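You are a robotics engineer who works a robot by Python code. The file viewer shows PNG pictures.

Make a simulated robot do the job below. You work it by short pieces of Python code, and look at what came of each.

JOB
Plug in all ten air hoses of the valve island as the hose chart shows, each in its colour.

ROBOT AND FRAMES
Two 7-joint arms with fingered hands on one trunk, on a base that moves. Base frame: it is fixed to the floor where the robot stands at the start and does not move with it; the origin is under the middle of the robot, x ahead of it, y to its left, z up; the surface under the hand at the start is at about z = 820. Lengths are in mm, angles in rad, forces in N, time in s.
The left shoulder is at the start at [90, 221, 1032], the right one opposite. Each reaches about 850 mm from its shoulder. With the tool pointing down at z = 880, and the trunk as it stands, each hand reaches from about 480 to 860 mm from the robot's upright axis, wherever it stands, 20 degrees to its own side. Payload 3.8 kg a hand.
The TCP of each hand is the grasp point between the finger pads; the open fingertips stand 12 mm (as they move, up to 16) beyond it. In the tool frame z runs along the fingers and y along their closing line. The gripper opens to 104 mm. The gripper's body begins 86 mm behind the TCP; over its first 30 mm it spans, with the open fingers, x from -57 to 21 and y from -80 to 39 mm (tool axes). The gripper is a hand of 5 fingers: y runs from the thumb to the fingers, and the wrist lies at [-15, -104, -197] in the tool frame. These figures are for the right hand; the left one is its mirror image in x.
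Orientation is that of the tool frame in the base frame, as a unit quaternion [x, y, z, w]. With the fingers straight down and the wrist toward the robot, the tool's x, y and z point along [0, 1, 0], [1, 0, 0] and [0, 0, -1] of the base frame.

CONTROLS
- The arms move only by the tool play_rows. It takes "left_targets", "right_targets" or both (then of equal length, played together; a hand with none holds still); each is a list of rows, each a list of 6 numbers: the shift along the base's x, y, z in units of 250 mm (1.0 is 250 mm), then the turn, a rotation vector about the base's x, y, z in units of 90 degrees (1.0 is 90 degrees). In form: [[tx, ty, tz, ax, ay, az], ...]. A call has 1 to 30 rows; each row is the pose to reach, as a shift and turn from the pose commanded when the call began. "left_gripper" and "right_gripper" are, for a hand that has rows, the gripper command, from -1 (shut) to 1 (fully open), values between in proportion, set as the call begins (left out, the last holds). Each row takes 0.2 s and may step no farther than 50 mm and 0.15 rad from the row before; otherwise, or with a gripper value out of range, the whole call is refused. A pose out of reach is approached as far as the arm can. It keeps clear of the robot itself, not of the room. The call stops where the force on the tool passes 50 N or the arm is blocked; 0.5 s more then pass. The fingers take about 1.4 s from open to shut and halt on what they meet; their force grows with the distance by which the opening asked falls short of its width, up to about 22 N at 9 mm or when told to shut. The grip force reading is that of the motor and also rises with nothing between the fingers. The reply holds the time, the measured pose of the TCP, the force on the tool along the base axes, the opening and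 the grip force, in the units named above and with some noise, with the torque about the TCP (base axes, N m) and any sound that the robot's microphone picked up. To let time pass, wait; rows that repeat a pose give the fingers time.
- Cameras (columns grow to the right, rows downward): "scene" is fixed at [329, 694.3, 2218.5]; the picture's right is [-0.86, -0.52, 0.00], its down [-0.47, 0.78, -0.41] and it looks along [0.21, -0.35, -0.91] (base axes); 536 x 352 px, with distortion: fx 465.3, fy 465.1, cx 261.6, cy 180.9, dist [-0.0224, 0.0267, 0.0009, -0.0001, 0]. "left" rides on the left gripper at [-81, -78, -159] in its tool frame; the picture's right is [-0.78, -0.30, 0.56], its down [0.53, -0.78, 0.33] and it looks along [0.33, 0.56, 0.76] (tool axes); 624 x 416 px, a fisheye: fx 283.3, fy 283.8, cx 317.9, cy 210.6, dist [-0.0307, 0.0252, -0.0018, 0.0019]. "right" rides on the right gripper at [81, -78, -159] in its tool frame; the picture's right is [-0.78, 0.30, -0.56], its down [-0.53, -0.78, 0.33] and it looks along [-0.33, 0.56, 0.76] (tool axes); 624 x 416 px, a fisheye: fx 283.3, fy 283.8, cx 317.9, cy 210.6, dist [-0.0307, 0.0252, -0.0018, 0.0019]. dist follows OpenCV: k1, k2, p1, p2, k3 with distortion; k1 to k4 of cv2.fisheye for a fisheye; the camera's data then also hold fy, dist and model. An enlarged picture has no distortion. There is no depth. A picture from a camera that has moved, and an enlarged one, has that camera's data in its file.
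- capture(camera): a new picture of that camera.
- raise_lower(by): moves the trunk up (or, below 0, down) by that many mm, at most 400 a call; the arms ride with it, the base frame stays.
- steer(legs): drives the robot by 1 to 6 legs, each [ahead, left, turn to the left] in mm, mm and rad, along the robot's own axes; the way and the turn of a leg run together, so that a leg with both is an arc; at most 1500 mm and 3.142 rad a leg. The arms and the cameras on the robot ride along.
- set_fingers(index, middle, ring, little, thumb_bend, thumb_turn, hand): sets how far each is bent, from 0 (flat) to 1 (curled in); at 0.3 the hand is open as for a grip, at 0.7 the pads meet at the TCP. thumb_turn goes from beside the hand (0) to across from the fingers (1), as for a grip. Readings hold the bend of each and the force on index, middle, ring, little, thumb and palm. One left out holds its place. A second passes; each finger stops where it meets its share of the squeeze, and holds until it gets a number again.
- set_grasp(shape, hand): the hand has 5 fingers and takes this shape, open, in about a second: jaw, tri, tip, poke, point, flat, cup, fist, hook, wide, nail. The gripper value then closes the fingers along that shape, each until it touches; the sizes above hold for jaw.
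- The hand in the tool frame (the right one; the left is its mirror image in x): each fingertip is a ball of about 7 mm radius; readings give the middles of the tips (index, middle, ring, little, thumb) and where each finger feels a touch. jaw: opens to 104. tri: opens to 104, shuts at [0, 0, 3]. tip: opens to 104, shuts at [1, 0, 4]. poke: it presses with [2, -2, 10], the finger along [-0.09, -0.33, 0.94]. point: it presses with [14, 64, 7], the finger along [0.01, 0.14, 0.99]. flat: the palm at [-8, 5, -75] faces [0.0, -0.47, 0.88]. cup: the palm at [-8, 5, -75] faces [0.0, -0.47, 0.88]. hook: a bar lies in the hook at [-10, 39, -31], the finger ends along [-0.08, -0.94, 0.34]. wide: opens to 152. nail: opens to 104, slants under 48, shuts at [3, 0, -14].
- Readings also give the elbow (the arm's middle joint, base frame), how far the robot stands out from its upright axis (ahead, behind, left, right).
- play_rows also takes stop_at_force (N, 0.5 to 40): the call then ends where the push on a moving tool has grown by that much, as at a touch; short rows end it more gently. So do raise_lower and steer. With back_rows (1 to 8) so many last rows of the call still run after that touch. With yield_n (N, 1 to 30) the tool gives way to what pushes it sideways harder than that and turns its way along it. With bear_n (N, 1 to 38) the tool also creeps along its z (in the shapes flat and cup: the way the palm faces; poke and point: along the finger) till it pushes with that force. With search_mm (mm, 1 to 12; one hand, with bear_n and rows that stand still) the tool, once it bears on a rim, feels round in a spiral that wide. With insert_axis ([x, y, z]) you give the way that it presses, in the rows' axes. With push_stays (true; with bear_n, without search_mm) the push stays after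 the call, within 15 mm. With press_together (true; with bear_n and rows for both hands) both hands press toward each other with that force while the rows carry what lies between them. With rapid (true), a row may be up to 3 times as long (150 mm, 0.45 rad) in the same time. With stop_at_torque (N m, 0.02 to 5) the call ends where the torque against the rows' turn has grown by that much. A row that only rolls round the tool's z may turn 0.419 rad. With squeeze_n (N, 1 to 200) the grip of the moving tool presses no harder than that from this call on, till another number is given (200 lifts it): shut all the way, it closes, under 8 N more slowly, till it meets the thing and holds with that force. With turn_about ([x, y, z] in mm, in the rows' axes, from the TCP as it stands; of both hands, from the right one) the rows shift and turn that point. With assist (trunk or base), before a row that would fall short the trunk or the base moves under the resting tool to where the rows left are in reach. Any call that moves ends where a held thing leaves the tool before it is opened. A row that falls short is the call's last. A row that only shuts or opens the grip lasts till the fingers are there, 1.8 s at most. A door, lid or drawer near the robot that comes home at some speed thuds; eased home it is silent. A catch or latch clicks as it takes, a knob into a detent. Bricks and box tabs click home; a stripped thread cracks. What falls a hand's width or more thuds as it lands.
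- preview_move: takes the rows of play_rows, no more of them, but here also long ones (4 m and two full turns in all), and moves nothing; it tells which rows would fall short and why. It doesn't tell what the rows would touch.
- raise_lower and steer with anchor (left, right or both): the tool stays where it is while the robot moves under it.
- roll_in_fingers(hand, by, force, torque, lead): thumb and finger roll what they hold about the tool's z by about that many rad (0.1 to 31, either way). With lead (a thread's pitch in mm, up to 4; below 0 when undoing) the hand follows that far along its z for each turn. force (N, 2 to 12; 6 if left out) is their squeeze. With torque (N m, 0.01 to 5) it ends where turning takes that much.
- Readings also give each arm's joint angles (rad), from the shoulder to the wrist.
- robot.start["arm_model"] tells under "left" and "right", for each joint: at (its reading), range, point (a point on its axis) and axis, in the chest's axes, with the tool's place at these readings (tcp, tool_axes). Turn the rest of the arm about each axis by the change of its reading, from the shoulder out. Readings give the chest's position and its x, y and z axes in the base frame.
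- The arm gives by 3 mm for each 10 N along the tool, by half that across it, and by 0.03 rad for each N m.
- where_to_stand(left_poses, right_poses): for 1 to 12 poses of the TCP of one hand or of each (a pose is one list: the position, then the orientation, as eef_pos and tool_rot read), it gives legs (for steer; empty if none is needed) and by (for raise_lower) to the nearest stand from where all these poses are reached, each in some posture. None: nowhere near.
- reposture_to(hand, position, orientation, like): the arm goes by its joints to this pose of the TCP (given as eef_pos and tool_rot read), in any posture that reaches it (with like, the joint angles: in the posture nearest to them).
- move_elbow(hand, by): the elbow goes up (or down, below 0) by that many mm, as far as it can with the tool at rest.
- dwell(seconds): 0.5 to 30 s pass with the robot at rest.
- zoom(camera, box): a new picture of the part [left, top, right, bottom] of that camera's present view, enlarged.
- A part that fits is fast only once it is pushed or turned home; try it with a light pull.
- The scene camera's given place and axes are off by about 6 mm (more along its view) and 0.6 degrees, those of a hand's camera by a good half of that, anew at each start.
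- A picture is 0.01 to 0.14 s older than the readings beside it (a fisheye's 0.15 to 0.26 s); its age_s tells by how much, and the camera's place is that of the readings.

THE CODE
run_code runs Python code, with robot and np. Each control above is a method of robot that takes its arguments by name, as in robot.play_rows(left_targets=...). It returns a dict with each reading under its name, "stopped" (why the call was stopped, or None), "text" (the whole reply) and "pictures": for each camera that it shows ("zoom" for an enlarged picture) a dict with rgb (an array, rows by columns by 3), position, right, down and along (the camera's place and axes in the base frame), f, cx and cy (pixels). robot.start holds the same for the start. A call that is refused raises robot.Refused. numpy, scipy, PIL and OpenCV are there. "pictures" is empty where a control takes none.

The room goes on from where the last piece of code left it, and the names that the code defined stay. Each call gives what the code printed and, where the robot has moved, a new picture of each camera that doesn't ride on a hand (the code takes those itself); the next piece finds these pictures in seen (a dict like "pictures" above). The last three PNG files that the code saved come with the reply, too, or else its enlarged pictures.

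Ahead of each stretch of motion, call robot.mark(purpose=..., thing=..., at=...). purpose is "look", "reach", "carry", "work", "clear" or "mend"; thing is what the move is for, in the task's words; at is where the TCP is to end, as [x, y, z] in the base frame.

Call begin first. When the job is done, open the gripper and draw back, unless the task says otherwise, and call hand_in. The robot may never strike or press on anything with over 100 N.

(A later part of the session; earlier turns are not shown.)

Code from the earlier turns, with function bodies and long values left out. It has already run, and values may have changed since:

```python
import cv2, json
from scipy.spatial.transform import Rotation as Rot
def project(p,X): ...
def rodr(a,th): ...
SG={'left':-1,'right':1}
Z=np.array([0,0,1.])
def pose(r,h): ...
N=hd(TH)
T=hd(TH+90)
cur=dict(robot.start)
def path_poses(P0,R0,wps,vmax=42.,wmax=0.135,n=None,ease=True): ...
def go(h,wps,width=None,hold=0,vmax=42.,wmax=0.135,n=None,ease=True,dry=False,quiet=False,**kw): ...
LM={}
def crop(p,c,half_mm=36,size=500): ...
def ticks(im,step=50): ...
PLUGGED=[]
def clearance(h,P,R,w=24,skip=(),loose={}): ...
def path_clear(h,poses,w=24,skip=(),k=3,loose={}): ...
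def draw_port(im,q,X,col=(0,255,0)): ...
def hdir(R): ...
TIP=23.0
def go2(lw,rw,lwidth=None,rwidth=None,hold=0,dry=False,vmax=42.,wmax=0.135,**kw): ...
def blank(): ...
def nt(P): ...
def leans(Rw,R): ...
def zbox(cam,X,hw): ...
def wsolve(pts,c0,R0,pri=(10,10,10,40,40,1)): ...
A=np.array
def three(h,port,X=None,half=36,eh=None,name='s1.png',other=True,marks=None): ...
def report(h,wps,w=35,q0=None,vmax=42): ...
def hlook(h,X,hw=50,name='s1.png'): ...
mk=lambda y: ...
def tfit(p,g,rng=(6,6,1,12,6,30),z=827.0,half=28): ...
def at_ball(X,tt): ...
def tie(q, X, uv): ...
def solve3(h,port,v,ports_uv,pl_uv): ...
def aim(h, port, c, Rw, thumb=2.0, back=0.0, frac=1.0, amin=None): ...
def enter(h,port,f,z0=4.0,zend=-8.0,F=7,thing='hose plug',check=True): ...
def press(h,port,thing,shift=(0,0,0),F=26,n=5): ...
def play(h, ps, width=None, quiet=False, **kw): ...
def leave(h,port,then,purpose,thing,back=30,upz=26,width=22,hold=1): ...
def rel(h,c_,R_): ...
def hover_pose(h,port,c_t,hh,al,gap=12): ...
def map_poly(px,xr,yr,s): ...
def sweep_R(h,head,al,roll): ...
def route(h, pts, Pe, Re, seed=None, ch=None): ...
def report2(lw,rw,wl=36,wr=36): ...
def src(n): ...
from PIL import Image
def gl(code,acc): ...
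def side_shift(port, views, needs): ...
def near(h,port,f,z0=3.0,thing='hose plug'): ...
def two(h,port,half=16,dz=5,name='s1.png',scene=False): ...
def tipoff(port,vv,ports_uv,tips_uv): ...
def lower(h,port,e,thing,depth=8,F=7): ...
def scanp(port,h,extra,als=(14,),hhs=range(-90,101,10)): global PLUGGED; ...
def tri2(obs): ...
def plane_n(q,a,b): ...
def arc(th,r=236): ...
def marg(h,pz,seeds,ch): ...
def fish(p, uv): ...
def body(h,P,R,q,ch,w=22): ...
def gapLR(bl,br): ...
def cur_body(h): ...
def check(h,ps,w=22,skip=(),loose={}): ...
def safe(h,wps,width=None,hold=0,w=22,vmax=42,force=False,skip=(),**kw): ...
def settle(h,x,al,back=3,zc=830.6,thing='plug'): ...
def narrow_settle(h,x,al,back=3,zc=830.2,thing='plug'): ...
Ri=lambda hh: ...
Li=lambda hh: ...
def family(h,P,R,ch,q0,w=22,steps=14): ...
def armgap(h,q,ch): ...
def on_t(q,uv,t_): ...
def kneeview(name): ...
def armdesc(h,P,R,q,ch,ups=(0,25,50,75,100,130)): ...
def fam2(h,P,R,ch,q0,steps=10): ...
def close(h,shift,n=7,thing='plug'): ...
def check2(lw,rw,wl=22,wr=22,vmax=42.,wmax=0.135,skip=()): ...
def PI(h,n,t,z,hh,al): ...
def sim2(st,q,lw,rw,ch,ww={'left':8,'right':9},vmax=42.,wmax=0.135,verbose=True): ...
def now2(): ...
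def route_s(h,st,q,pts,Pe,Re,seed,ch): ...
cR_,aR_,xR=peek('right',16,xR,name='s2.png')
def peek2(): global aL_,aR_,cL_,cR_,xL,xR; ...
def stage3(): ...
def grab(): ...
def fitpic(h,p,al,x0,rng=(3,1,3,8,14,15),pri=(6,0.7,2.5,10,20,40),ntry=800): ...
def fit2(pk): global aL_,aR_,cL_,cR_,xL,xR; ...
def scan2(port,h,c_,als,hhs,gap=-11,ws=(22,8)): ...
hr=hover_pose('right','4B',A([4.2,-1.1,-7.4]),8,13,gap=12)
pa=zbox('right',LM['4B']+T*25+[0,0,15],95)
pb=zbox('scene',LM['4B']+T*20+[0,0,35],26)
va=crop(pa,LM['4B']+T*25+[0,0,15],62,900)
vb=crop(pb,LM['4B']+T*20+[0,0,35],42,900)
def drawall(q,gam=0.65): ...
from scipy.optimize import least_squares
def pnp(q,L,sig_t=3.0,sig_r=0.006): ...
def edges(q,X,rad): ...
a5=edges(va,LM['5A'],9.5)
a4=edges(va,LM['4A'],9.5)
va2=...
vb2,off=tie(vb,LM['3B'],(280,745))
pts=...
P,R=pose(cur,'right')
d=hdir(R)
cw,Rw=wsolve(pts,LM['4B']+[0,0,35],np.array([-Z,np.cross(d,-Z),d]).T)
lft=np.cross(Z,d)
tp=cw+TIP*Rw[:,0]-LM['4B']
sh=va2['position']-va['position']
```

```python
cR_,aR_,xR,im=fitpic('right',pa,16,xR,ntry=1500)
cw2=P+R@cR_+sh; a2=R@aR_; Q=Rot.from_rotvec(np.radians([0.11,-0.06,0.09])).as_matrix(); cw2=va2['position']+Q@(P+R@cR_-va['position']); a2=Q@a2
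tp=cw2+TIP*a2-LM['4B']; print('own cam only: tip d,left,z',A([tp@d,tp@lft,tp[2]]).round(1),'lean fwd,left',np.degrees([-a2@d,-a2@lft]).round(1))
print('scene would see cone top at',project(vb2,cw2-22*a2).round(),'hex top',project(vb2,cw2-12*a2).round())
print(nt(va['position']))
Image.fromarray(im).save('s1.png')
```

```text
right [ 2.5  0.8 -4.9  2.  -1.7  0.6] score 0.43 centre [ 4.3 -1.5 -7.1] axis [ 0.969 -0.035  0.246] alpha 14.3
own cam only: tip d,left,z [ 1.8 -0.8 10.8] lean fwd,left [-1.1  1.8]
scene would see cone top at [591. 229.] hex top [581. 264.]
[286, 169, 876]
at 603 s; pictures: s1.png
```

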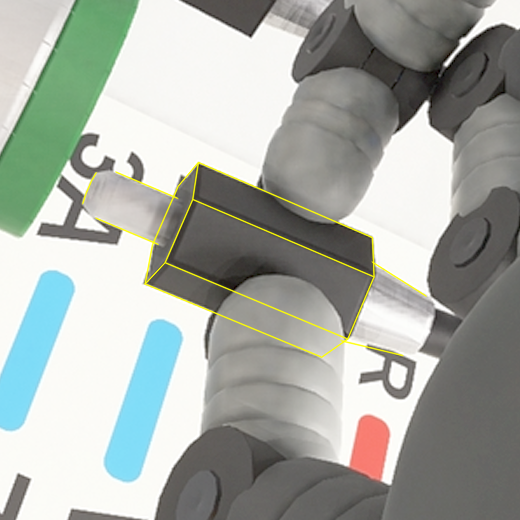

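```python
am=(a2+Rw[:,0]); am/=np.linalg.norm(am); tipm=(cw2+TIP*a2+cw+TIP*Rw[:,0])/2; cm=tipm-TIP*am; Rm=np.array([am,Rw[:,1],Rw[:,2]]).T
f=aim('right','4B',cm,Rm,thumb=0.5)
cl=path_clear('right',[f(3),f(-11)],w=22,skip=('4B',)); print(cl)
if cl[0][0]>0:
    near('right','4B',f,thing='black hose')
    pa=zbox('right',LM['4B']+T*25+[0,0,15],95); pb=zbox('scene',LM['4B']+T*20+[0,0,35],26)
    va=crop(pa,LM['4B']+T*25+[0,0,15],62,900); vb=crop(pb,LM['4B']+T*20+[0,0,35],42,900)
    Image.fromarray(np.hstack([drawall(va),drawall(vb)])).save('s1.png')
else: blank()
```

```text
[(2.1, 'P3B', 'idx', 1), (7.7, 'c5A', 'thumb', 1), (9.8, 'Yblk', 'cam', 1)]
clear [(2.1, 'P3B', 'idx', 2), (7.7, 'c5A', 'thumb', 2), (9.8, 'Yblk', 'cam', 2)]
t 603.6 stopped None
  right pos [479.5, 192.4, 912.0] F [-1.0, -0.6, 0.2] w 9.3 ff [8.3, 0.1, 0.0, 0.0, 7.2, 0.0] q [0.51, 0.79, -0.73, 1.47, -0.79, 0.39, 0.22]
  > left_touch: [[-2.2, 4.0, -11.1], -, -, -, [-3.6, -10.3, -13.4]]
  > right_touch: [[1.4, 6.4, -9.2], -, -, -, [2.6, -7.7, -11.7]]
  > right joints allow a turn about the tool's z of: [2.094, -3.316]
  > stops so far: 3
at 605 s; pictures: scene, s1.png
```

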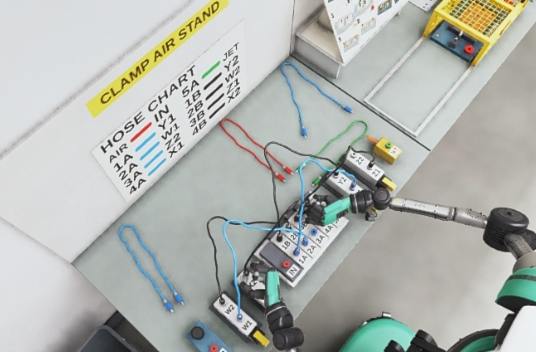

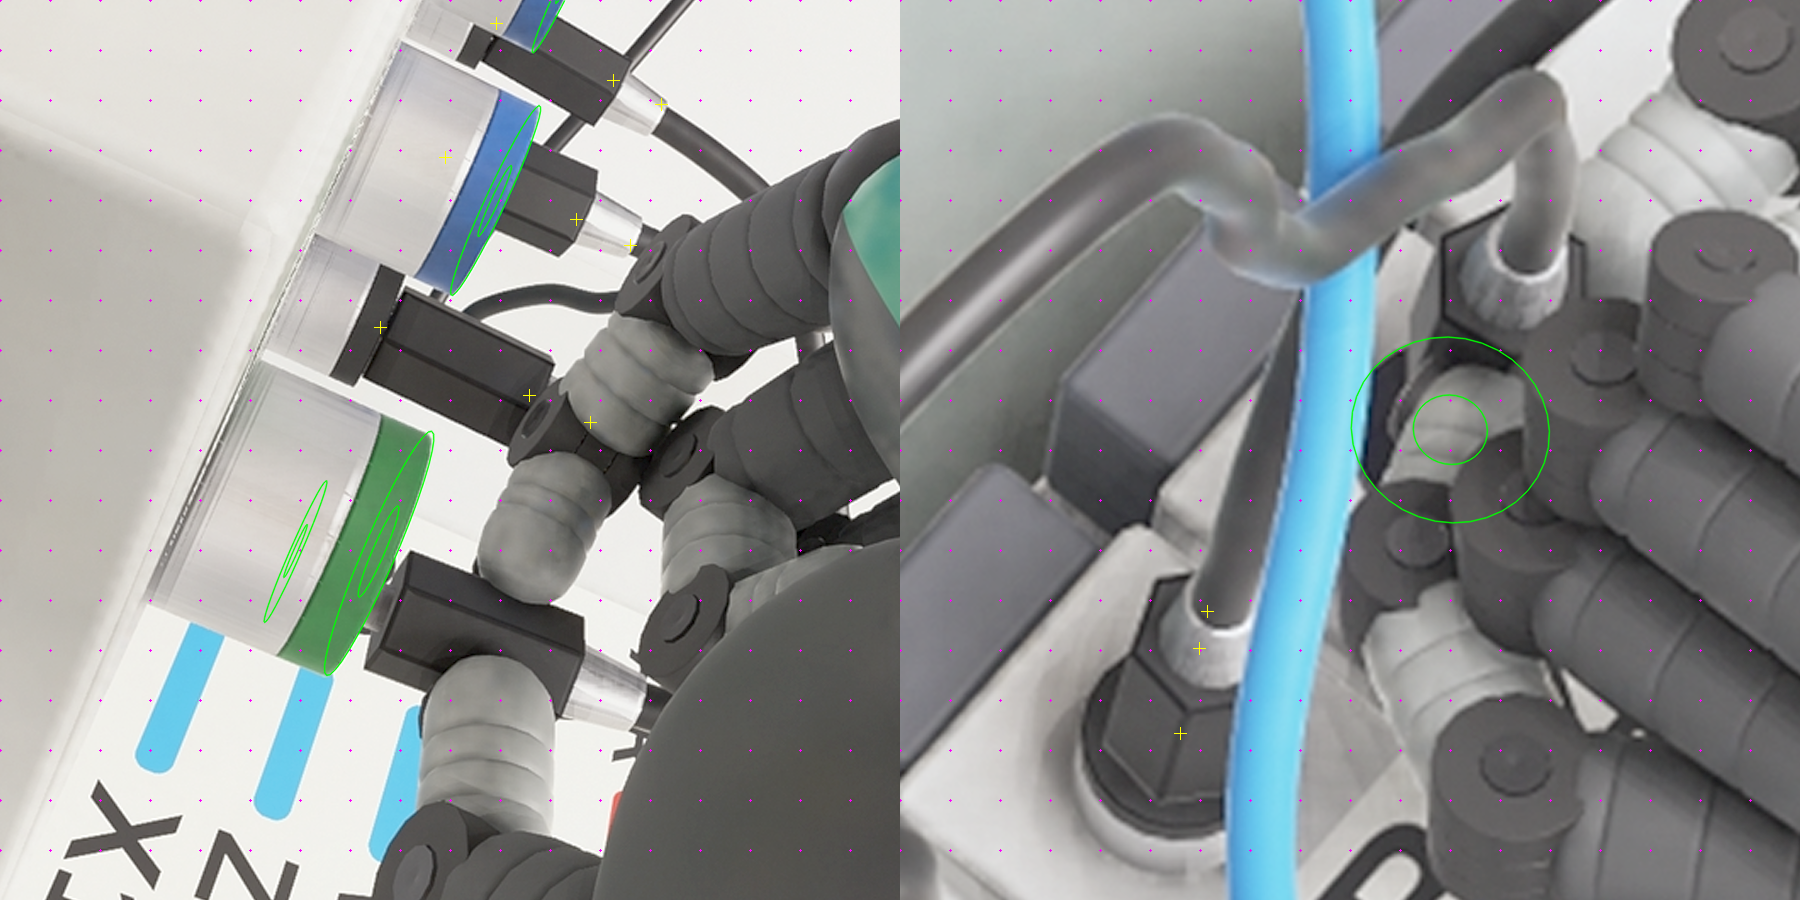

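```python
va2=pnp(va,[(LM['5A'],(380,555.5),2.5),(LM['4A'],(495.5,203),2.5),(LM['3B'],(380.5,330),2.5),(LM['2B']+[0,0,24],(579.5,214),8),(LM['1B']+[0,0,1],(495,30),8)])
vb2,off=tie(vb,LM['3B'],(280,745))
pts=[(va2,(12,0,0),A([388,609.])),(va2,(-12,0,0),A([573,672.])),(va2,(-22,0,0),A([638,706.])),(vb2,(-22,0,0),A([627.5,245.])),(vb2,(-12,0,0),A([614.5,280.]))]
P,R=pose(cur,'right'); d=hdir(R); cw,Rw=wsolve(pts,LM['4B']+[0,0,27],np.array([-Z,np.cross(d,-Z),d]).T); lft=np.cross(Z,d); tp=cw+TIP*Rw[:,0]-LM['4B']
print('lean fwd,left',leans(Rw,R),'tip-port d,left,z',A([tp@d,tp@lft,tp[2]]).round(1))
def viaown(h,pic,v,v2,x0,al):
    c_,a_,x_,im=fitpic(h,pic,al,x0,ntry=1500); P,R=pose(cur,h)
    Q=np.array([v2[k] for k in ('right','down','along')]).T@np.array([v[k] for k in ('right','down','along')])
    return v2['position']+Q@(P+R@c_-v['position']),Q@R@a_,x_,im
cw2,a2,xR,im=viaown('right',pa,va,va2,xR,16)
tp2=cw2+TIP*a2-LM['4B']; print('own cam only: tip d,left,z',A([tp2@d,tp2@lft,tp2[2]]).round(1),'lean fwd,left',np.degrees([-a2@d,-a2@lft]).round(1))
Image.fromarray(im).save('s1.png')
```

```text
pnp shift n,t,z [2, 4, -3] /10 rot [0.09 0.   0.04] res [ 0.  -0.  -0.1  0.  -0.  -0.2 -0.4  0.9  0.8 -0.4]
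res [ 1.5  0.4 -1.8  3.3  0.4  1.7 -0.1  1.6 -0.7  2.3]
lean fwd,left (np.float64(-2.5), np.float64(-0.5)) tip-port d,left,z [-0.  -2.1  2.8]
right [ 1.1  1.  -5.6 -0.7 11.1 20. ] score 0.28 centre [ 2.7 -1.7 -6.8] axis [0.89  0.012 0.455] alpha 27.1
own cam only: tip d,left,z [6.  0.3 4.8] lean fwd,left [-11.8  -2.2]
at 605 s; pictures: s1.png
```

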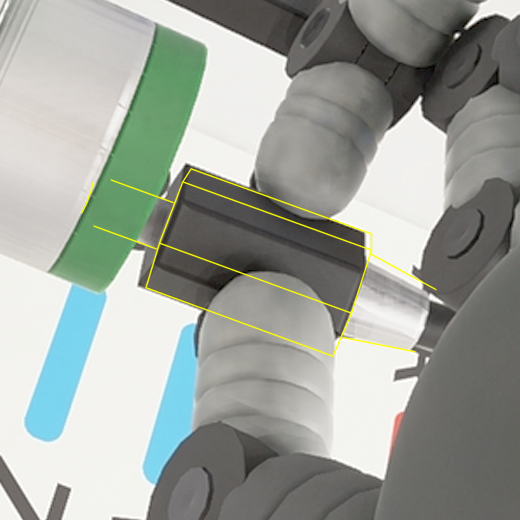

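```python
e=-1.4*lft+0.2*d+[0,0,2.9]
r=lower('right','4B',e,'black hose',depth=8,F=6)
pa=zbox('right',LM['4B']+T*25+[0,0,15],95); va=crop(pa,LM['4B']+T*25+[0,0,15],62,900)
Image.fromarray(drawall(va)).save('s1.png')
```

```text
t 606.9 stopped None
  right pos [479.0, 195.6, 903.3] F [-1.1, -0.7, 5.5] w 9.4 ff [15.7, 0.0, 0.0, 0.0, 14.4, 0.0] q [0.5, 0.76, -0.72, 1.44, -0.78, 0.4, 0.19]
  > left_touch: [[-2.3, 4.1, -12.0], -, -, -, [-4.1, -10.1, -13.4]]
  > right_touch: [[0.4, 5.5, -10.0], -, -, -, [3.9, -9.2, -10.4]]
  > right joints allow a turn about the tool's z of: [2.094, -3.316]
  > stops so far: 3
tip depth -5.8
at 607 s; pictures: scene, s1.png
```

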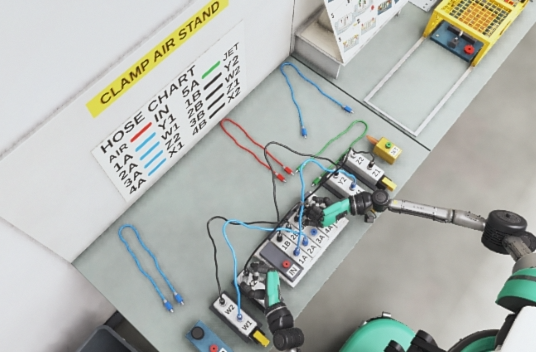

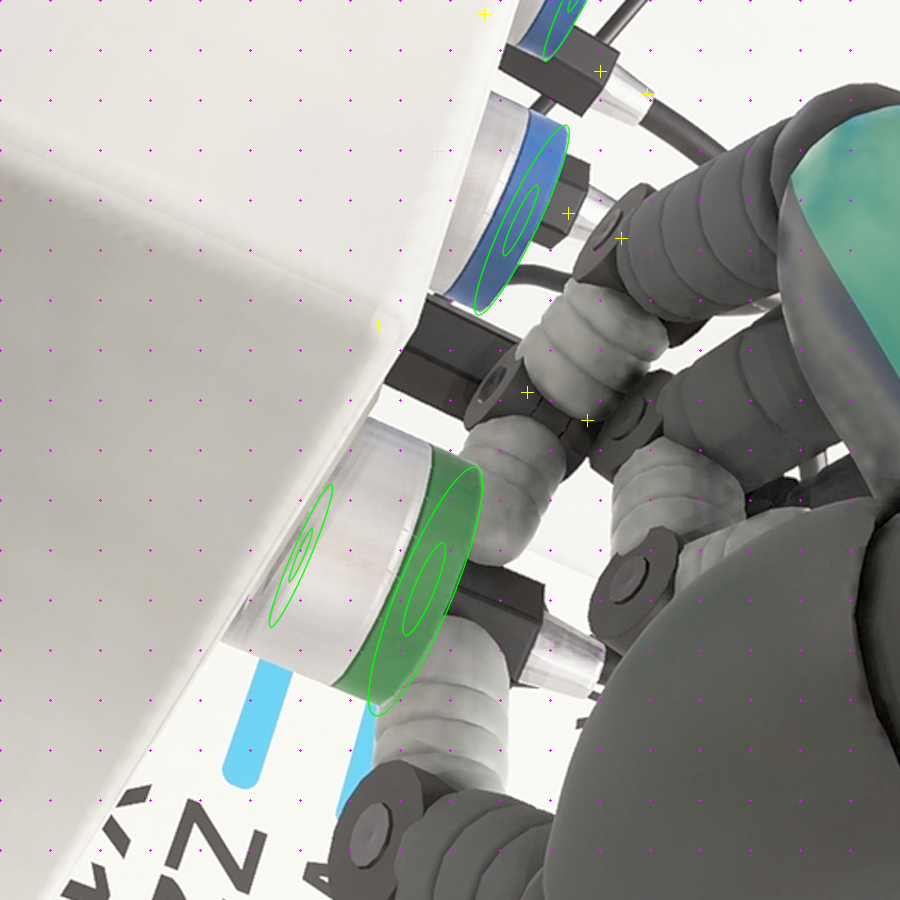

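```python
ok=press('right','4B','black hose'); print(ok)
pa=zbox('right',LM['4B']+T*25+[0,0,15],95); va=crop(pa,LM['4B']+T*25+[0,0,15],62,900); im=drawall(va)
for m in (12,-12,-22):
    u,w=project(va,LM['4B']+[0,0,12-m]); cv2.drawMarker(im,(int(u),int(w)),(255,0,0),cv2.MARKER_CROSS,14,1)
Image.fromarray(im).save('s1.png')
```

```text
t 608.6 stopped None
  right pos [480.2, 195.2, 893.2] F [1.0, 0.4, 16.9] w 9.0 ff [20.5, 0.0, 0.0, 0.1, 20.8, 0.1] q [0.48, 0.72, -0.7, 1.4, -0.78, 0.43, 0.14]
  > left_mean force: [-0.23, 0.09, -0.06]
  > left_touch: [[-1.9, 4.0, -11.2], -, -, -, [-4.3, -10.7, -12.8]]
  > right_mean force: [0.41, 0.92, 12.89]
  > right_touch: [[2.7, 5.4, -8.8], -, -, -, [1.1, -7.8, -10.7]]
  > right joints allow a turn about the tool's z of: [2.269, -3.316]
  > heard: snap
  > stops so far: 3
t 609.8 stopped None
  right pos [480.5, 195.5, 896.2] F [3.9, 0.8, -7.7] w 8.2 ff [18.8, 0.0, 0.0, 0.0, 19.7, 0.0] q [0.5, 0.75, -0.72, 1.43, -0.78, 0.4, 0.18]
  > left_mean force: [0.17, 0.08, -0.31]
  > left_touch: [[-1.6, 3.5, -11.6], -, -, -, [-5.5, -10.7, -13.2]]
  > right_mean force: [2.78, 0.85, 1.46]
  > right_touch: [[7.1, 5.6, -9.1], -, -, -, [7.0, -9.4, -9.7]]
  > right joints allow a turn about the tool's z of: [2.094, -3.316]
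  > stops so far: 3
True
at 611 s; pictures: scene, s1.png
```

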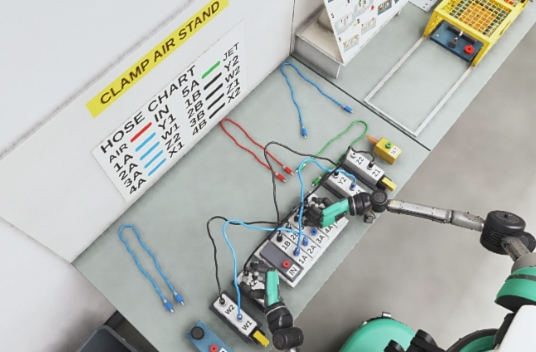

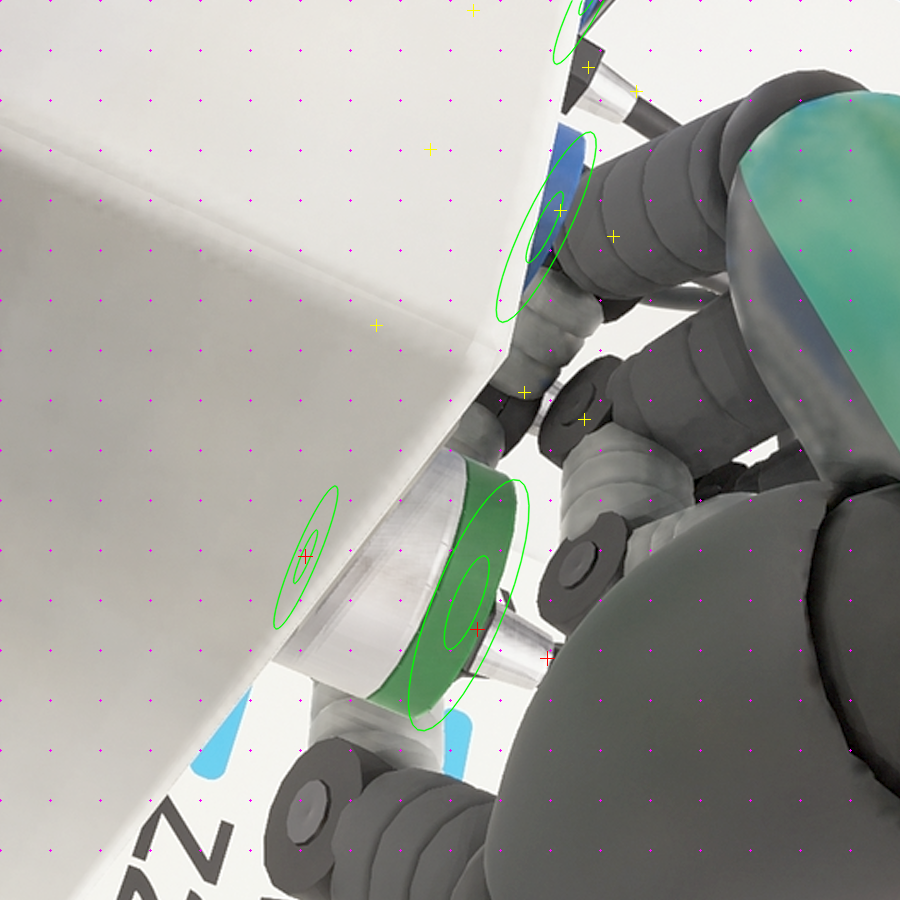

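```python
r=leave('right','4B',[],None,None,back=32,upz=30)
hl=hover_pose('left','X2',A([-0.5,-2.2,-8.9]),12,13,gap=12)
lw=[hl]; rw=[PI('right',370,268,965,10,15),PI('right',315,275,995,18,15)]
robot.mark(purpose='carry',thing='black hose into X2',at=[float(v) for v in hl[0]])
if check2(lw,rw,6,22,skip=('4B',)): go2(lw,rw,vmax=34,hold=1)
v3=three('left','X2',LM['X2']+[0,0,22],half=38)
```

```text
t 612.6 stopped None
  right pos [446.8, 195.8, 930.7] F [-0.2, -0.1, 0.2] w 21.5 ff [0.0, 0.0, 0.0, 0.1, 0.0, 0.0] q [0.44, 0.91, -0.72, 1.65, -0.77, 0.31, 0.26]
  > left_touch: [[-2.0, 4.2, -11.6], -, -, -, [-3.7, -9.9, -12.9]]
  > right joints allow a turn about the tool's z of: [1.745, -3.316]
  > stops so far: 3
5 rows; hands (182, 'idx', 'idx', 0)
  left margin 0.81 fixed [(13.8, 'Xarm', 'cam', 4), (23.3, 'Xblk', 'cam', 4)] arches [(29, 'B2', 'thumb', [379, 628, 961], 0), (58, 'K1', 'thumb', [438, 635, 947], 0), (93, 'K3', 'idx', [432, 396, 940], 2)]
  right margin 0.48 fixed [(37.2, 'Yarm', 'cam', 0), (43.0, 'h2A', 'idx', 0)] arches [(38, 'K4', 'curl', [405, 258, 1018], 0), (42, 'B2', 'idx', [372, 352, 937], 0), (63, 'B3', 'idx', [379, 370, 974], 0)]
5 rows: ['every row is in reach']
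t 615.2 stopped None
  left pos [529.5, 461.4, 917.7] F [0.1, -0.4, 0.1] w 6.1 ff [21.4, 0.0, 0.0, 0.0, 22.1, 0.1] q [0.42, 0.5, -0.71, 1.63, -0.13, -0.28, -0.68]
  right pos [355.8, 218.3, 993.7] F [-0.5, 0.2, 0.1] w 21.5 ff [0.1, 0.0, 0.0, 0.0, 0.0, 0.1] q [0.19, 1.23, -0.52, 2.03, -0.61, 0.35, 0.22]
  > left_touch: [[-2.1, 4.4, -11.9], -, -, -, [-4.3, -9.9, -13.0]]
  > left joints allow a turn about the tool's z of: [3.84, -1.222]
  > right joints allow a turn about the tool's z of: [2.094, -2.269]
  > stops so far: 3
at 617 s; pictures: scene, s1.png
```

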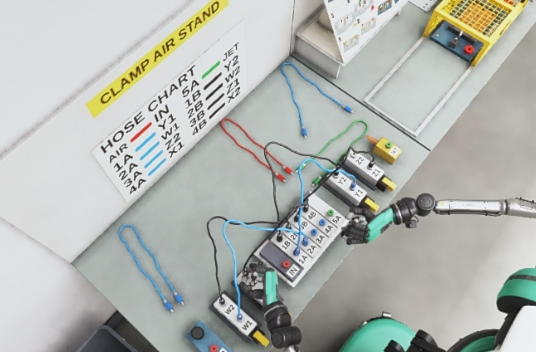

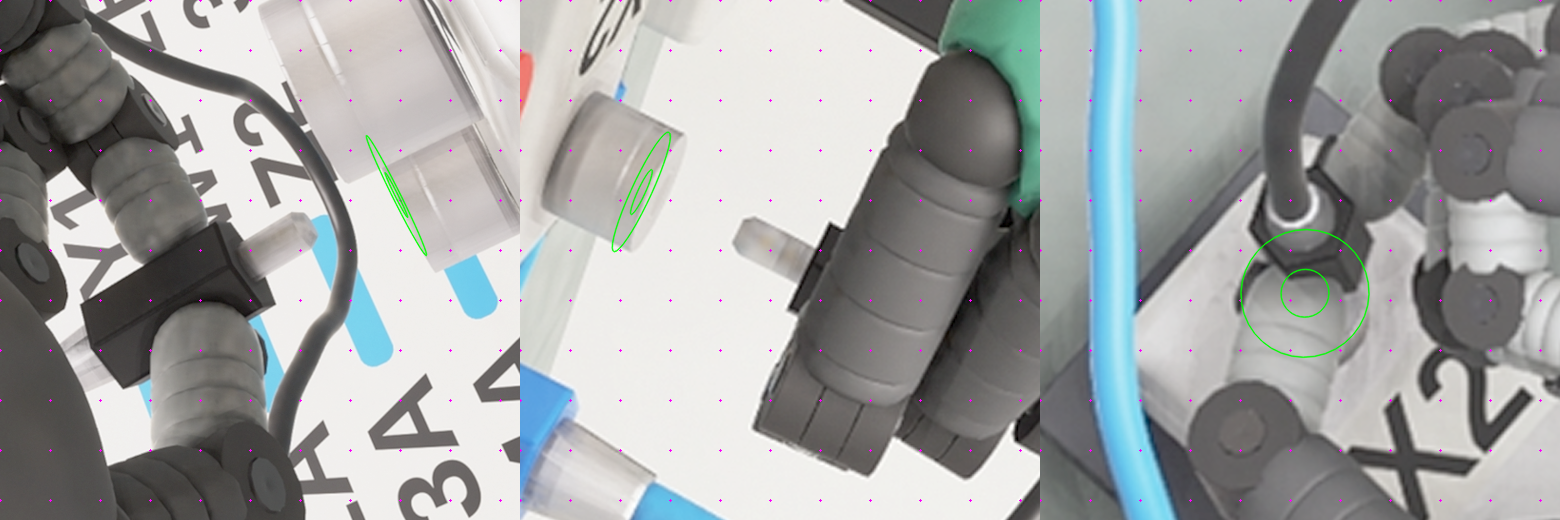

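```python
cw,Rw=solve3('left','X2',v3,[(406,212),(139,191),None],[[(314,222),(247,262),(102,345),None],[(218,229),(290,266),None,None],[None,None,(262,215),(254,205)]])
P,R=pose(cur,'left'); print('alpha',np.degrees(np.arcsin((R.T@Rw[:,0])[2])))
for bk in (0,2,4):
    f=aim('left','X2',cw,Rw,thumb=1.0,back=bk); print(bk,path_clear('left',[f(3),f(-11)],w=22,skip=('X2',)),np.degrees(np.arcsin(-f(3)[1][2,2])).round(1))
blank()
```

```text
res [-1.5  0.9 -0.6  0.3  2.6 -0.3  0.2  0.6 -0.4 -0.3  0.6  0.7  0.5 -0.5]
cam shifts [array([-1.1, -2.6,  0.2]), array([ 0.7, -1.1, -2.2]), array([0., 0., 0.])]
lean fwd,left [3.6, 3.8] tip-port d,left,z [-3.2 -3.3 13.2]
alpha 9.558853905596754
0 [(0.4, 'table', 'cam', 1), (5.1, 'cX1', 'palm', 1), (12.4, 'X', 'palm', 1)] 9.6
2 [(-5.4, 'table', 'cam', 1), (3.1, 'cX1', 'palm', 1), (10.3, 'X', 'palm', 1)] 7.6
4 [(-11.2, 'table', 'cam', 1), (1.3, 'cX1', 'palm', 1), (8.1, 'X', 'palm', 1)] 5.6
at 617 s; pictures: b.png
```

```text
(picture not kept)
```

```python
f=aim('left','X2',cw,Rw,thumb=1.0,back=-2.0)
near('left','X2',f,thing='black hose')
vv=two('left','X2')
```

```text
clear [(6.2, 'table', 'cam', 2), (7.2, 'cX1', 'palm', 2), (13.8, 'X', 'idx', 2)]
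t 618.6 stopped None
  left pos [530.9, 463.9, 907.9] F [0.7, 0.0, 0.3] w 6.1 ff [21.4, 0.0, 0.1, 0.0, 22.1, 0.1] q [0.42, 0.49, -0.71, 1.6, -0.17, -0.26, -0.7]
  > left_touch: [[-1.5, 4.4, -12.5], -, -, -, [-3.8, -10.2, -13.2]]
  > left joints allow a turn about the tool's z of: [3.84, -1.222]
  > stops so far: 3
at 620 s; pictures: scene, s1.png
```

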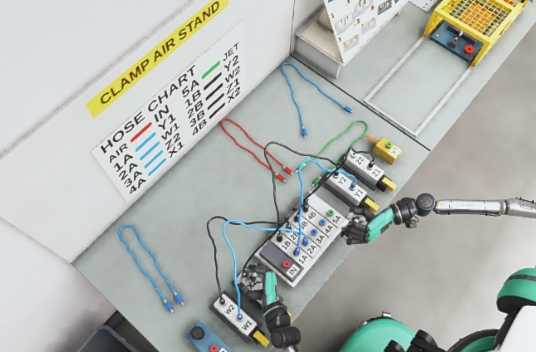

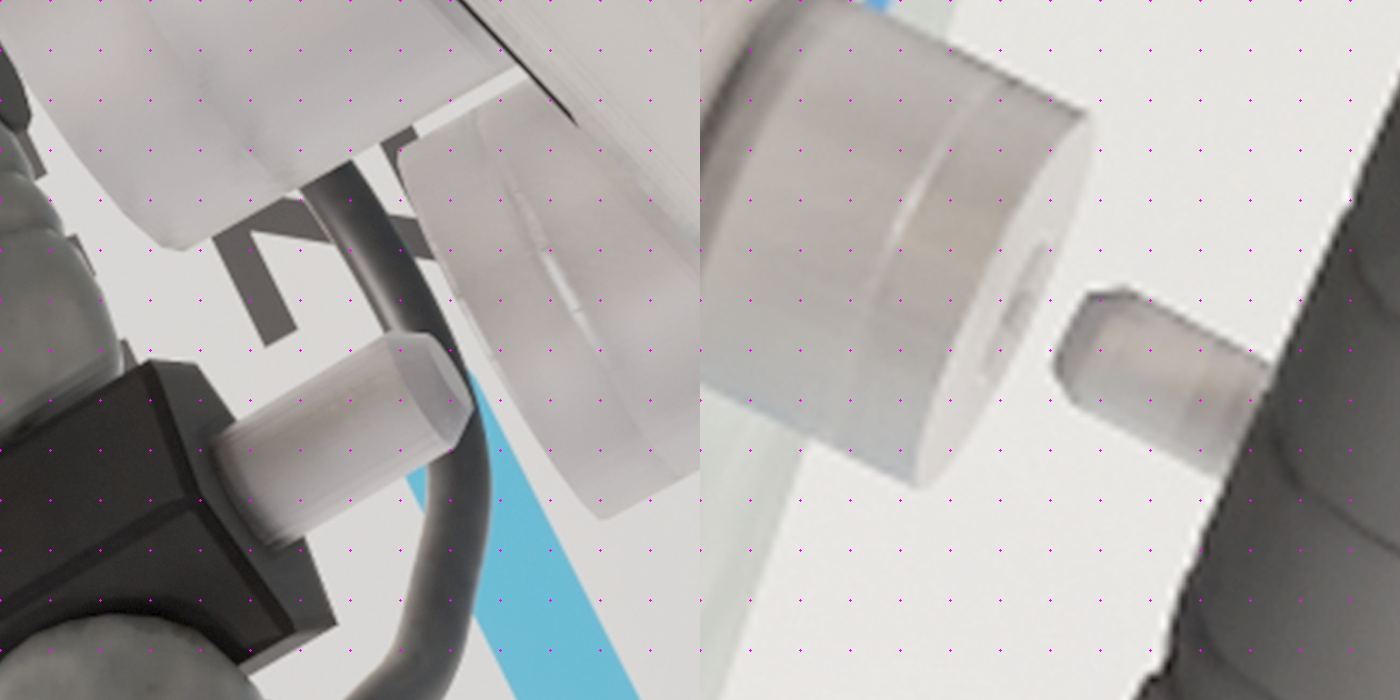

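```python
e=tipoff('X2',vv,[(501.5,336),(304,302.5)],[(449,371),(372,330)])
r=lower('left','X2',e,'black hose',depth=8,F=7)
vv=two('left','X2',half=24,dz=10)
```

```text
tip - mouth [-0.01  0.31  3.05]
t 621.7 stopped None
  left pos [531.2, 463.0, 899.5] F [-0.2, -0.5, 5.7] w 6.2 ff [22.2, 0.1, 0.1, 0.1, 23.0, 0.0] q [0.4, 0.47, -0.7, 1.57, -0.19, -0.24, -0.7]
  > left_touch: [[-1.6, 3.8, -10.5], -, -, -, [-3.2, -10.9, -12.8]]
  > left joints allow a turn about the tool's z of: [3.84, -1.222]
  > stops so far: 3
tip depth -5.4
at 622 s; pictures: scene, s1.png
```

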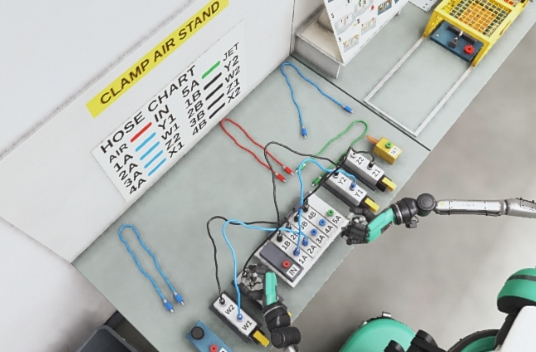

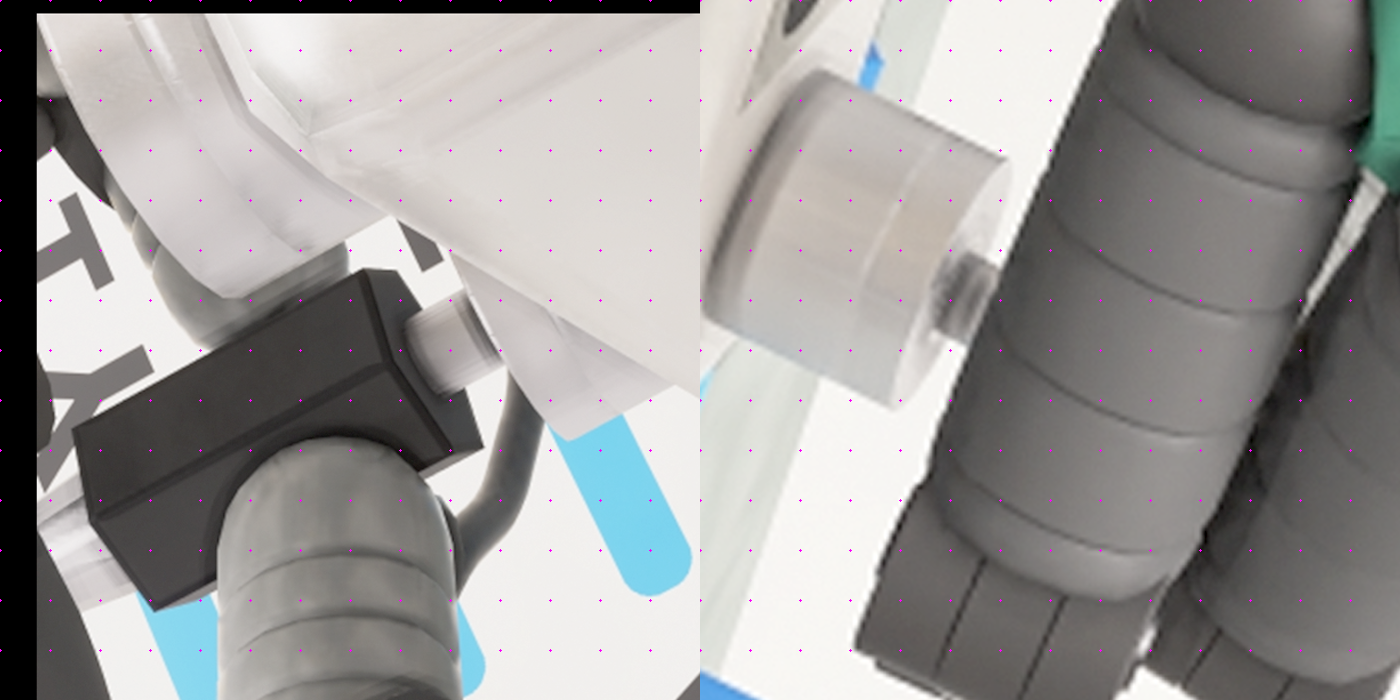

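```python
ok=press('left','X2','black hose'); print(ok)
vv=two('left','X2',half=24,dz=10)
```

```text
t 623.3 stopped None
  left pos [531.1, 462.2, 891.7] F [0.0, 3.7, 19.7] w 6.5 ff [19.8, 0.1, 0.0, 0.0, 27.2, 0.0] q [0.39, 0.44, -0.68, 1.53, -0.22, -0.2, -0.7]
  > left_mean force: [-0.87, 0.99, 15.35]
  > left_touch: [[-2.4, 5.0, -10.7], -, -, -, [2.3, -8.0, -14.1]]
  > right_mean force: [0.07, 0.09, -0.03]
  > left joints allow a turn about the tool's z of: [3.665, -1.222]
  > stops so far: 3
False
at 623 s; pictures: scene, s1.png
```

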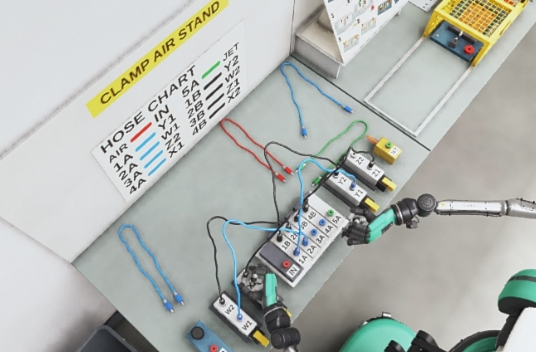

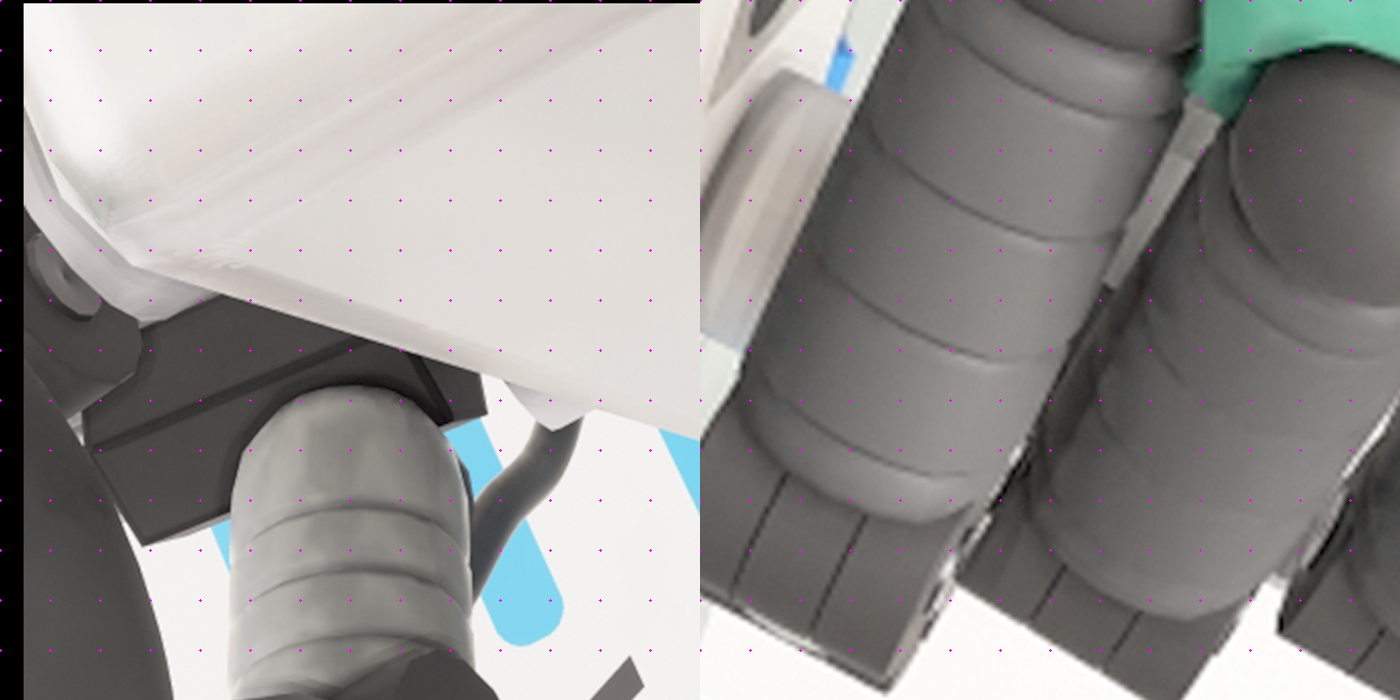

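```python
ok=press('left','X2','black hose',shift=(1.2,2.8,0),n=7); print(ok)
vv=two('left','X2',half=24,dz=10)
```

```text
t 624.9 stopped None
  left pos [531.2, 462.4, 891.2] F [-2.2, -0.1, 25.4] w 6.2 ff [28.0, 0.1, 0.1, 0.0, 26.8, 0.1] q [0.39, 0.44, -0.68, 1.52, -0.22, -0.18, -0.7]
  > left_mean force: [-2.22, 0.53, 24.93]
  > left_touch: [[-3.6, 5.4, -10.1], -, -, -, [1.8, -7.5, -14.0]]
  > right_mean force: [-0.13, 0.09, 0.17]
  > left joints allow a turn about the tool's z of: [3.665, -1.396]
  > stops so far: 3
False
at 625 s; pictures: scene, s1.png
```

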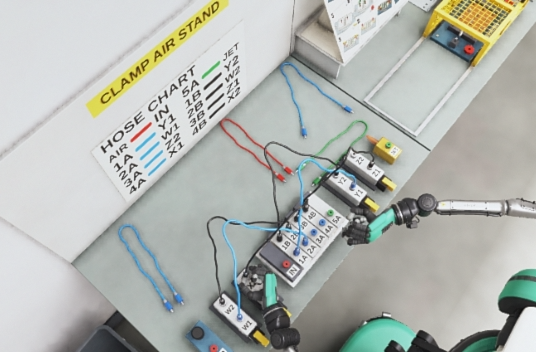

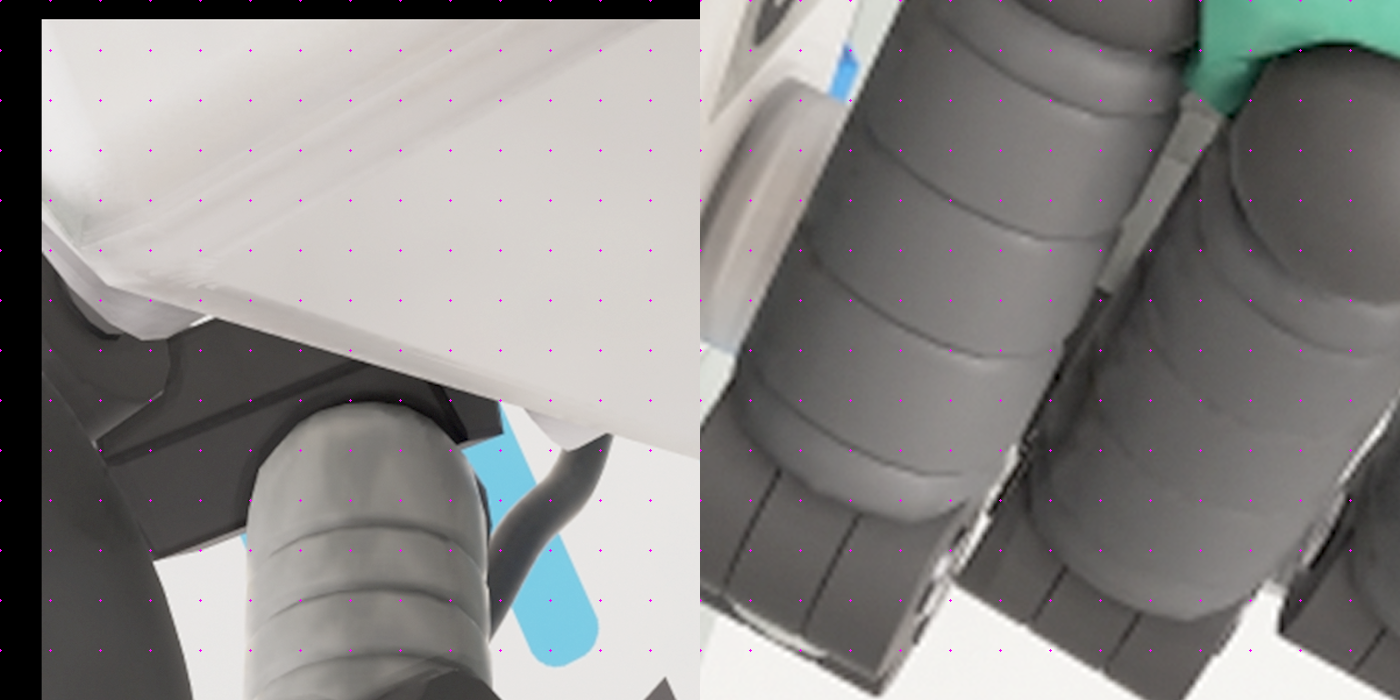

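```python
def unlean(h,deg,shift,up=4.0,thing='plug'):
    P,R=pose(cur,h); pin=P+R@A([0,-1,-10.5]); cam=P+R@A([SG[h]*81,-78,-159]); ax=pin-cam; ax[2]=0; ax/=np.linalg.norm(ax)
    th=-np.r_[R[:2,1],0]; Q=rodr(ax,np.radians(deg))
    if (Q@Z)@th*deg<0: Q=Q.T
    P1=pin+A(shift,float)+[0,0,up]+Q@(P-pin); ps=[(P+[0,0,up],R)]+path_poses(P+[0,0,up],R,[(P1,Q@R)],n=2,ease=False)
    print(path_clear(h,[(P1-[0,0,up+3],Q@R)],w=8,skip=tuple(LM))[:3])
    return ps
ps=unlean('left',7,(-1.2,2.8,0))
print(path_clear('left',[(ps[-1][0]-[0,0,7],ps[-1][1])],w=22,skip=('X2',)))
robot.mark(purpose='work',thing='straighten the black plug in X2',at=[float(v) for v in ps[-1][0]])
r=play('left',ps)
vv=two('left','X2',half=24,dz=10)
```

```text
[(-2.4, 'table', 'cam', 0), (7.6, 'X', 'thumb', 0), (16.6, 'Xarm', 'cam', 0)]
[(-2.4, 'table', 'cam', 0), (4.5, 'cX1', 'palm', 0), (7.2, 'X', 'thumb', 0)]
t 625.9 stopped None
  left pos [532.6, 464.6, 889.5] F [2.3, -3.9, 18.4] w 5.6 ff [27.9, 0.0, 0.1, 0.1, 23.7, 0.0] q [0.38, 0.45, -0.66, 1.52, -0.16, -0.14, -0.64]
  > left_touch: [[-4.4, 5.5, -11.4], -, -, -, [1.6, -6.9, -13.2]]
  > left joints allow a turn about the tool's z of: [3.84, -1.222]
  > stops so far: 3
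at 626 s; pictures: scene, s1.png
```

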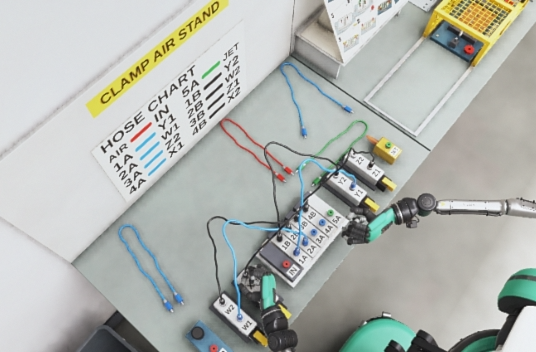

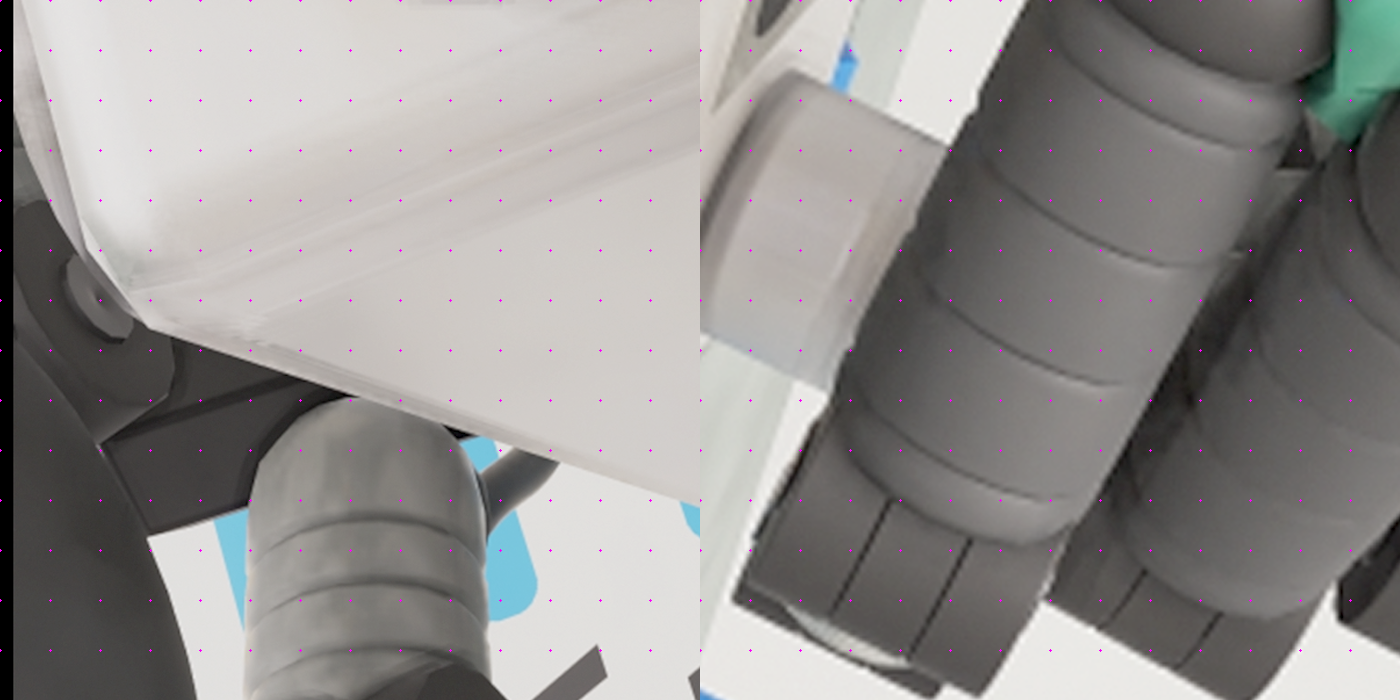

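```python
print(cur['left_torque'],cur['left_fingertips']); P,R=pose(cur,'left'); print(clearance('left',P,R,6,skip=('X2',))[:4]); print(R.round(3))
X=LM['X2']+[0,0,15]
ps_=crop(zbox('scene',X,22),X,32,620); po=crop(zbox('left',X,50),X,32,620)
ims=[]
for q in (po,ps_):
    im=ticks((255*(q['rgb']/255.)**0.6).astype(np.uint8)); draw_port(im,q,LM['X2'])
    u=project(q,A([LM['X2']+[0,0,z] for z in (0,24,34)])); cv2.polylines(im,[u.astype(np.int32)],False,(255,0,0),1)
    for x in u: cv2.drawMarker(im,(int(x[0]),int(x[1])),(255,0,0),cv2.MARKER_CROSS,10,1)
    ims.append(im)
Image.fromarray(np.hstack(ims)).save('s1.png')
```

```text
[-0.1, 0.16, 0.01] [[-4.4, 9.8, -13.3], [8.8, -2.2, -59.0], [25.2, -5.4, -66.6], [37.0, -5.2, -71.1], [2.8, -12.1, -15.8]]
[(-0.2, 'table', 'cam'), (5.6, 'cX1', 'palm'), (9.5, 'X', 'thumb'), (15.6, 'Xarm', 'cam')]
[[ 0.243  0.033  0.969]
 [ 0.08  -0.997  0.014]
 [ 0.967  0.074 -0.245]]
at 626 s; pictures: s1.png
```

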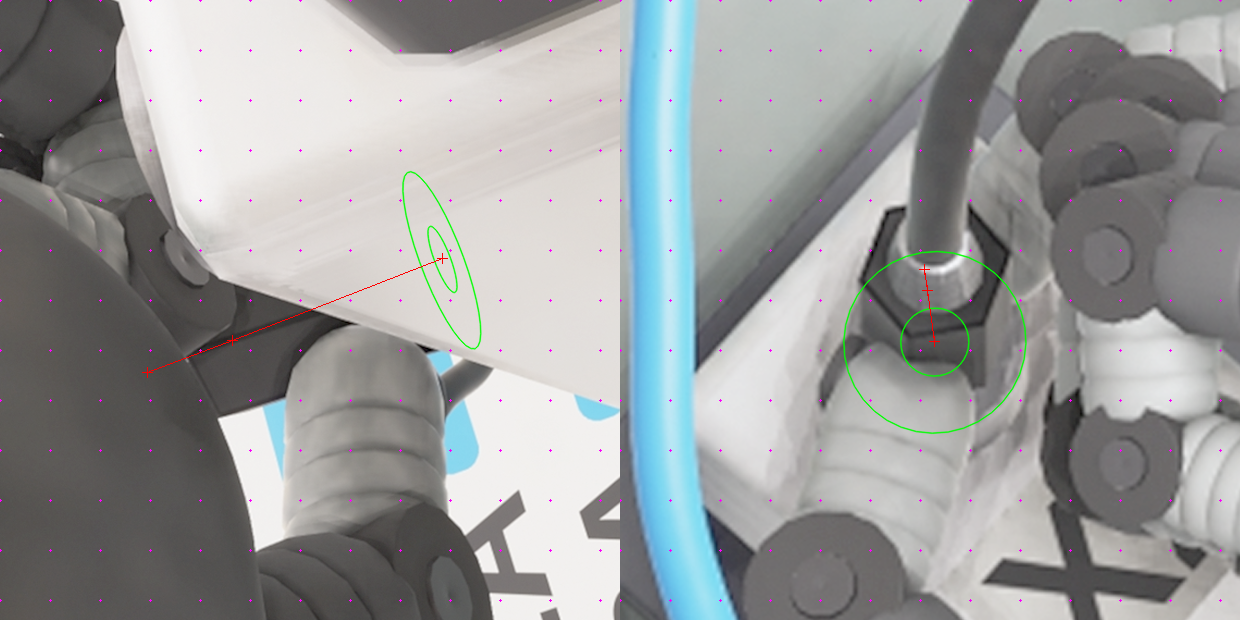

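```python
def look_top(h,port,name='s1.png'):
    X=LM[port]+[0,0,15]; o='left' if h=='right' else 'right'
    L=[crop(zbox(h,X,50),X,32,560),crop(zbox('scene',X,22),X,32,560),crop(zbox(o,X,36),X,32,560)]; ims=[]
    for q in L:
        im=ticks((255*(q['rgb']/255.)**0.6).astype(np.uint8)); draw_port(im,q,LM[port])
        u=project(q,A([LM[port]+[0,0,z] for z in (0,24,34)])); cv2.polylines(im,[u.astype(np.int32)],False,(255,0,0),1)
        for x in u: cv2.drawMarker(im,(int(x[0]),int(x[1])),(255,0,0),cv2.MARKER_CROSS,10,1)
        ims.append(im)
    Image.fromarray(np.hstack(ims)).save(name); return L
P,R=pose(cur,'left'); pin=P+R@A([0,-1,-10.5]); Q=rodr(np.cross(Z,hdir(R)),np.radians(1.5))
P1=pin+[-0.8,0,5.5]+Q@(P-pin)
robot.mark(purpose='work',thing='straighten the black plug in X2',at=[float(v) for v in P1])
r=play('left',[(P1,Q@R)]*2)
L=look_top('left','X2')
```

```text
t 626.8 stopped None
  left pos [532.5, 465.1, 889.4] F [4.5, -7.1, 9.8] w 5.6 ff [26.0, 0.1, 0.0, 0.1, 23.0, 0.1] q [0.4, 0.48, -0.69, 1.54, -0.13, -0.18, -0.62]
  > left_touch: [[-5.1, 5.7, -12.1], -, -, -, [0.4, -6.6, -13.6]]
  > left joints allow a turn about the tool's z of: [3.84, -1.222]
  > stops so far: 3
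at 627 s; pictures: scene, s1.png
```

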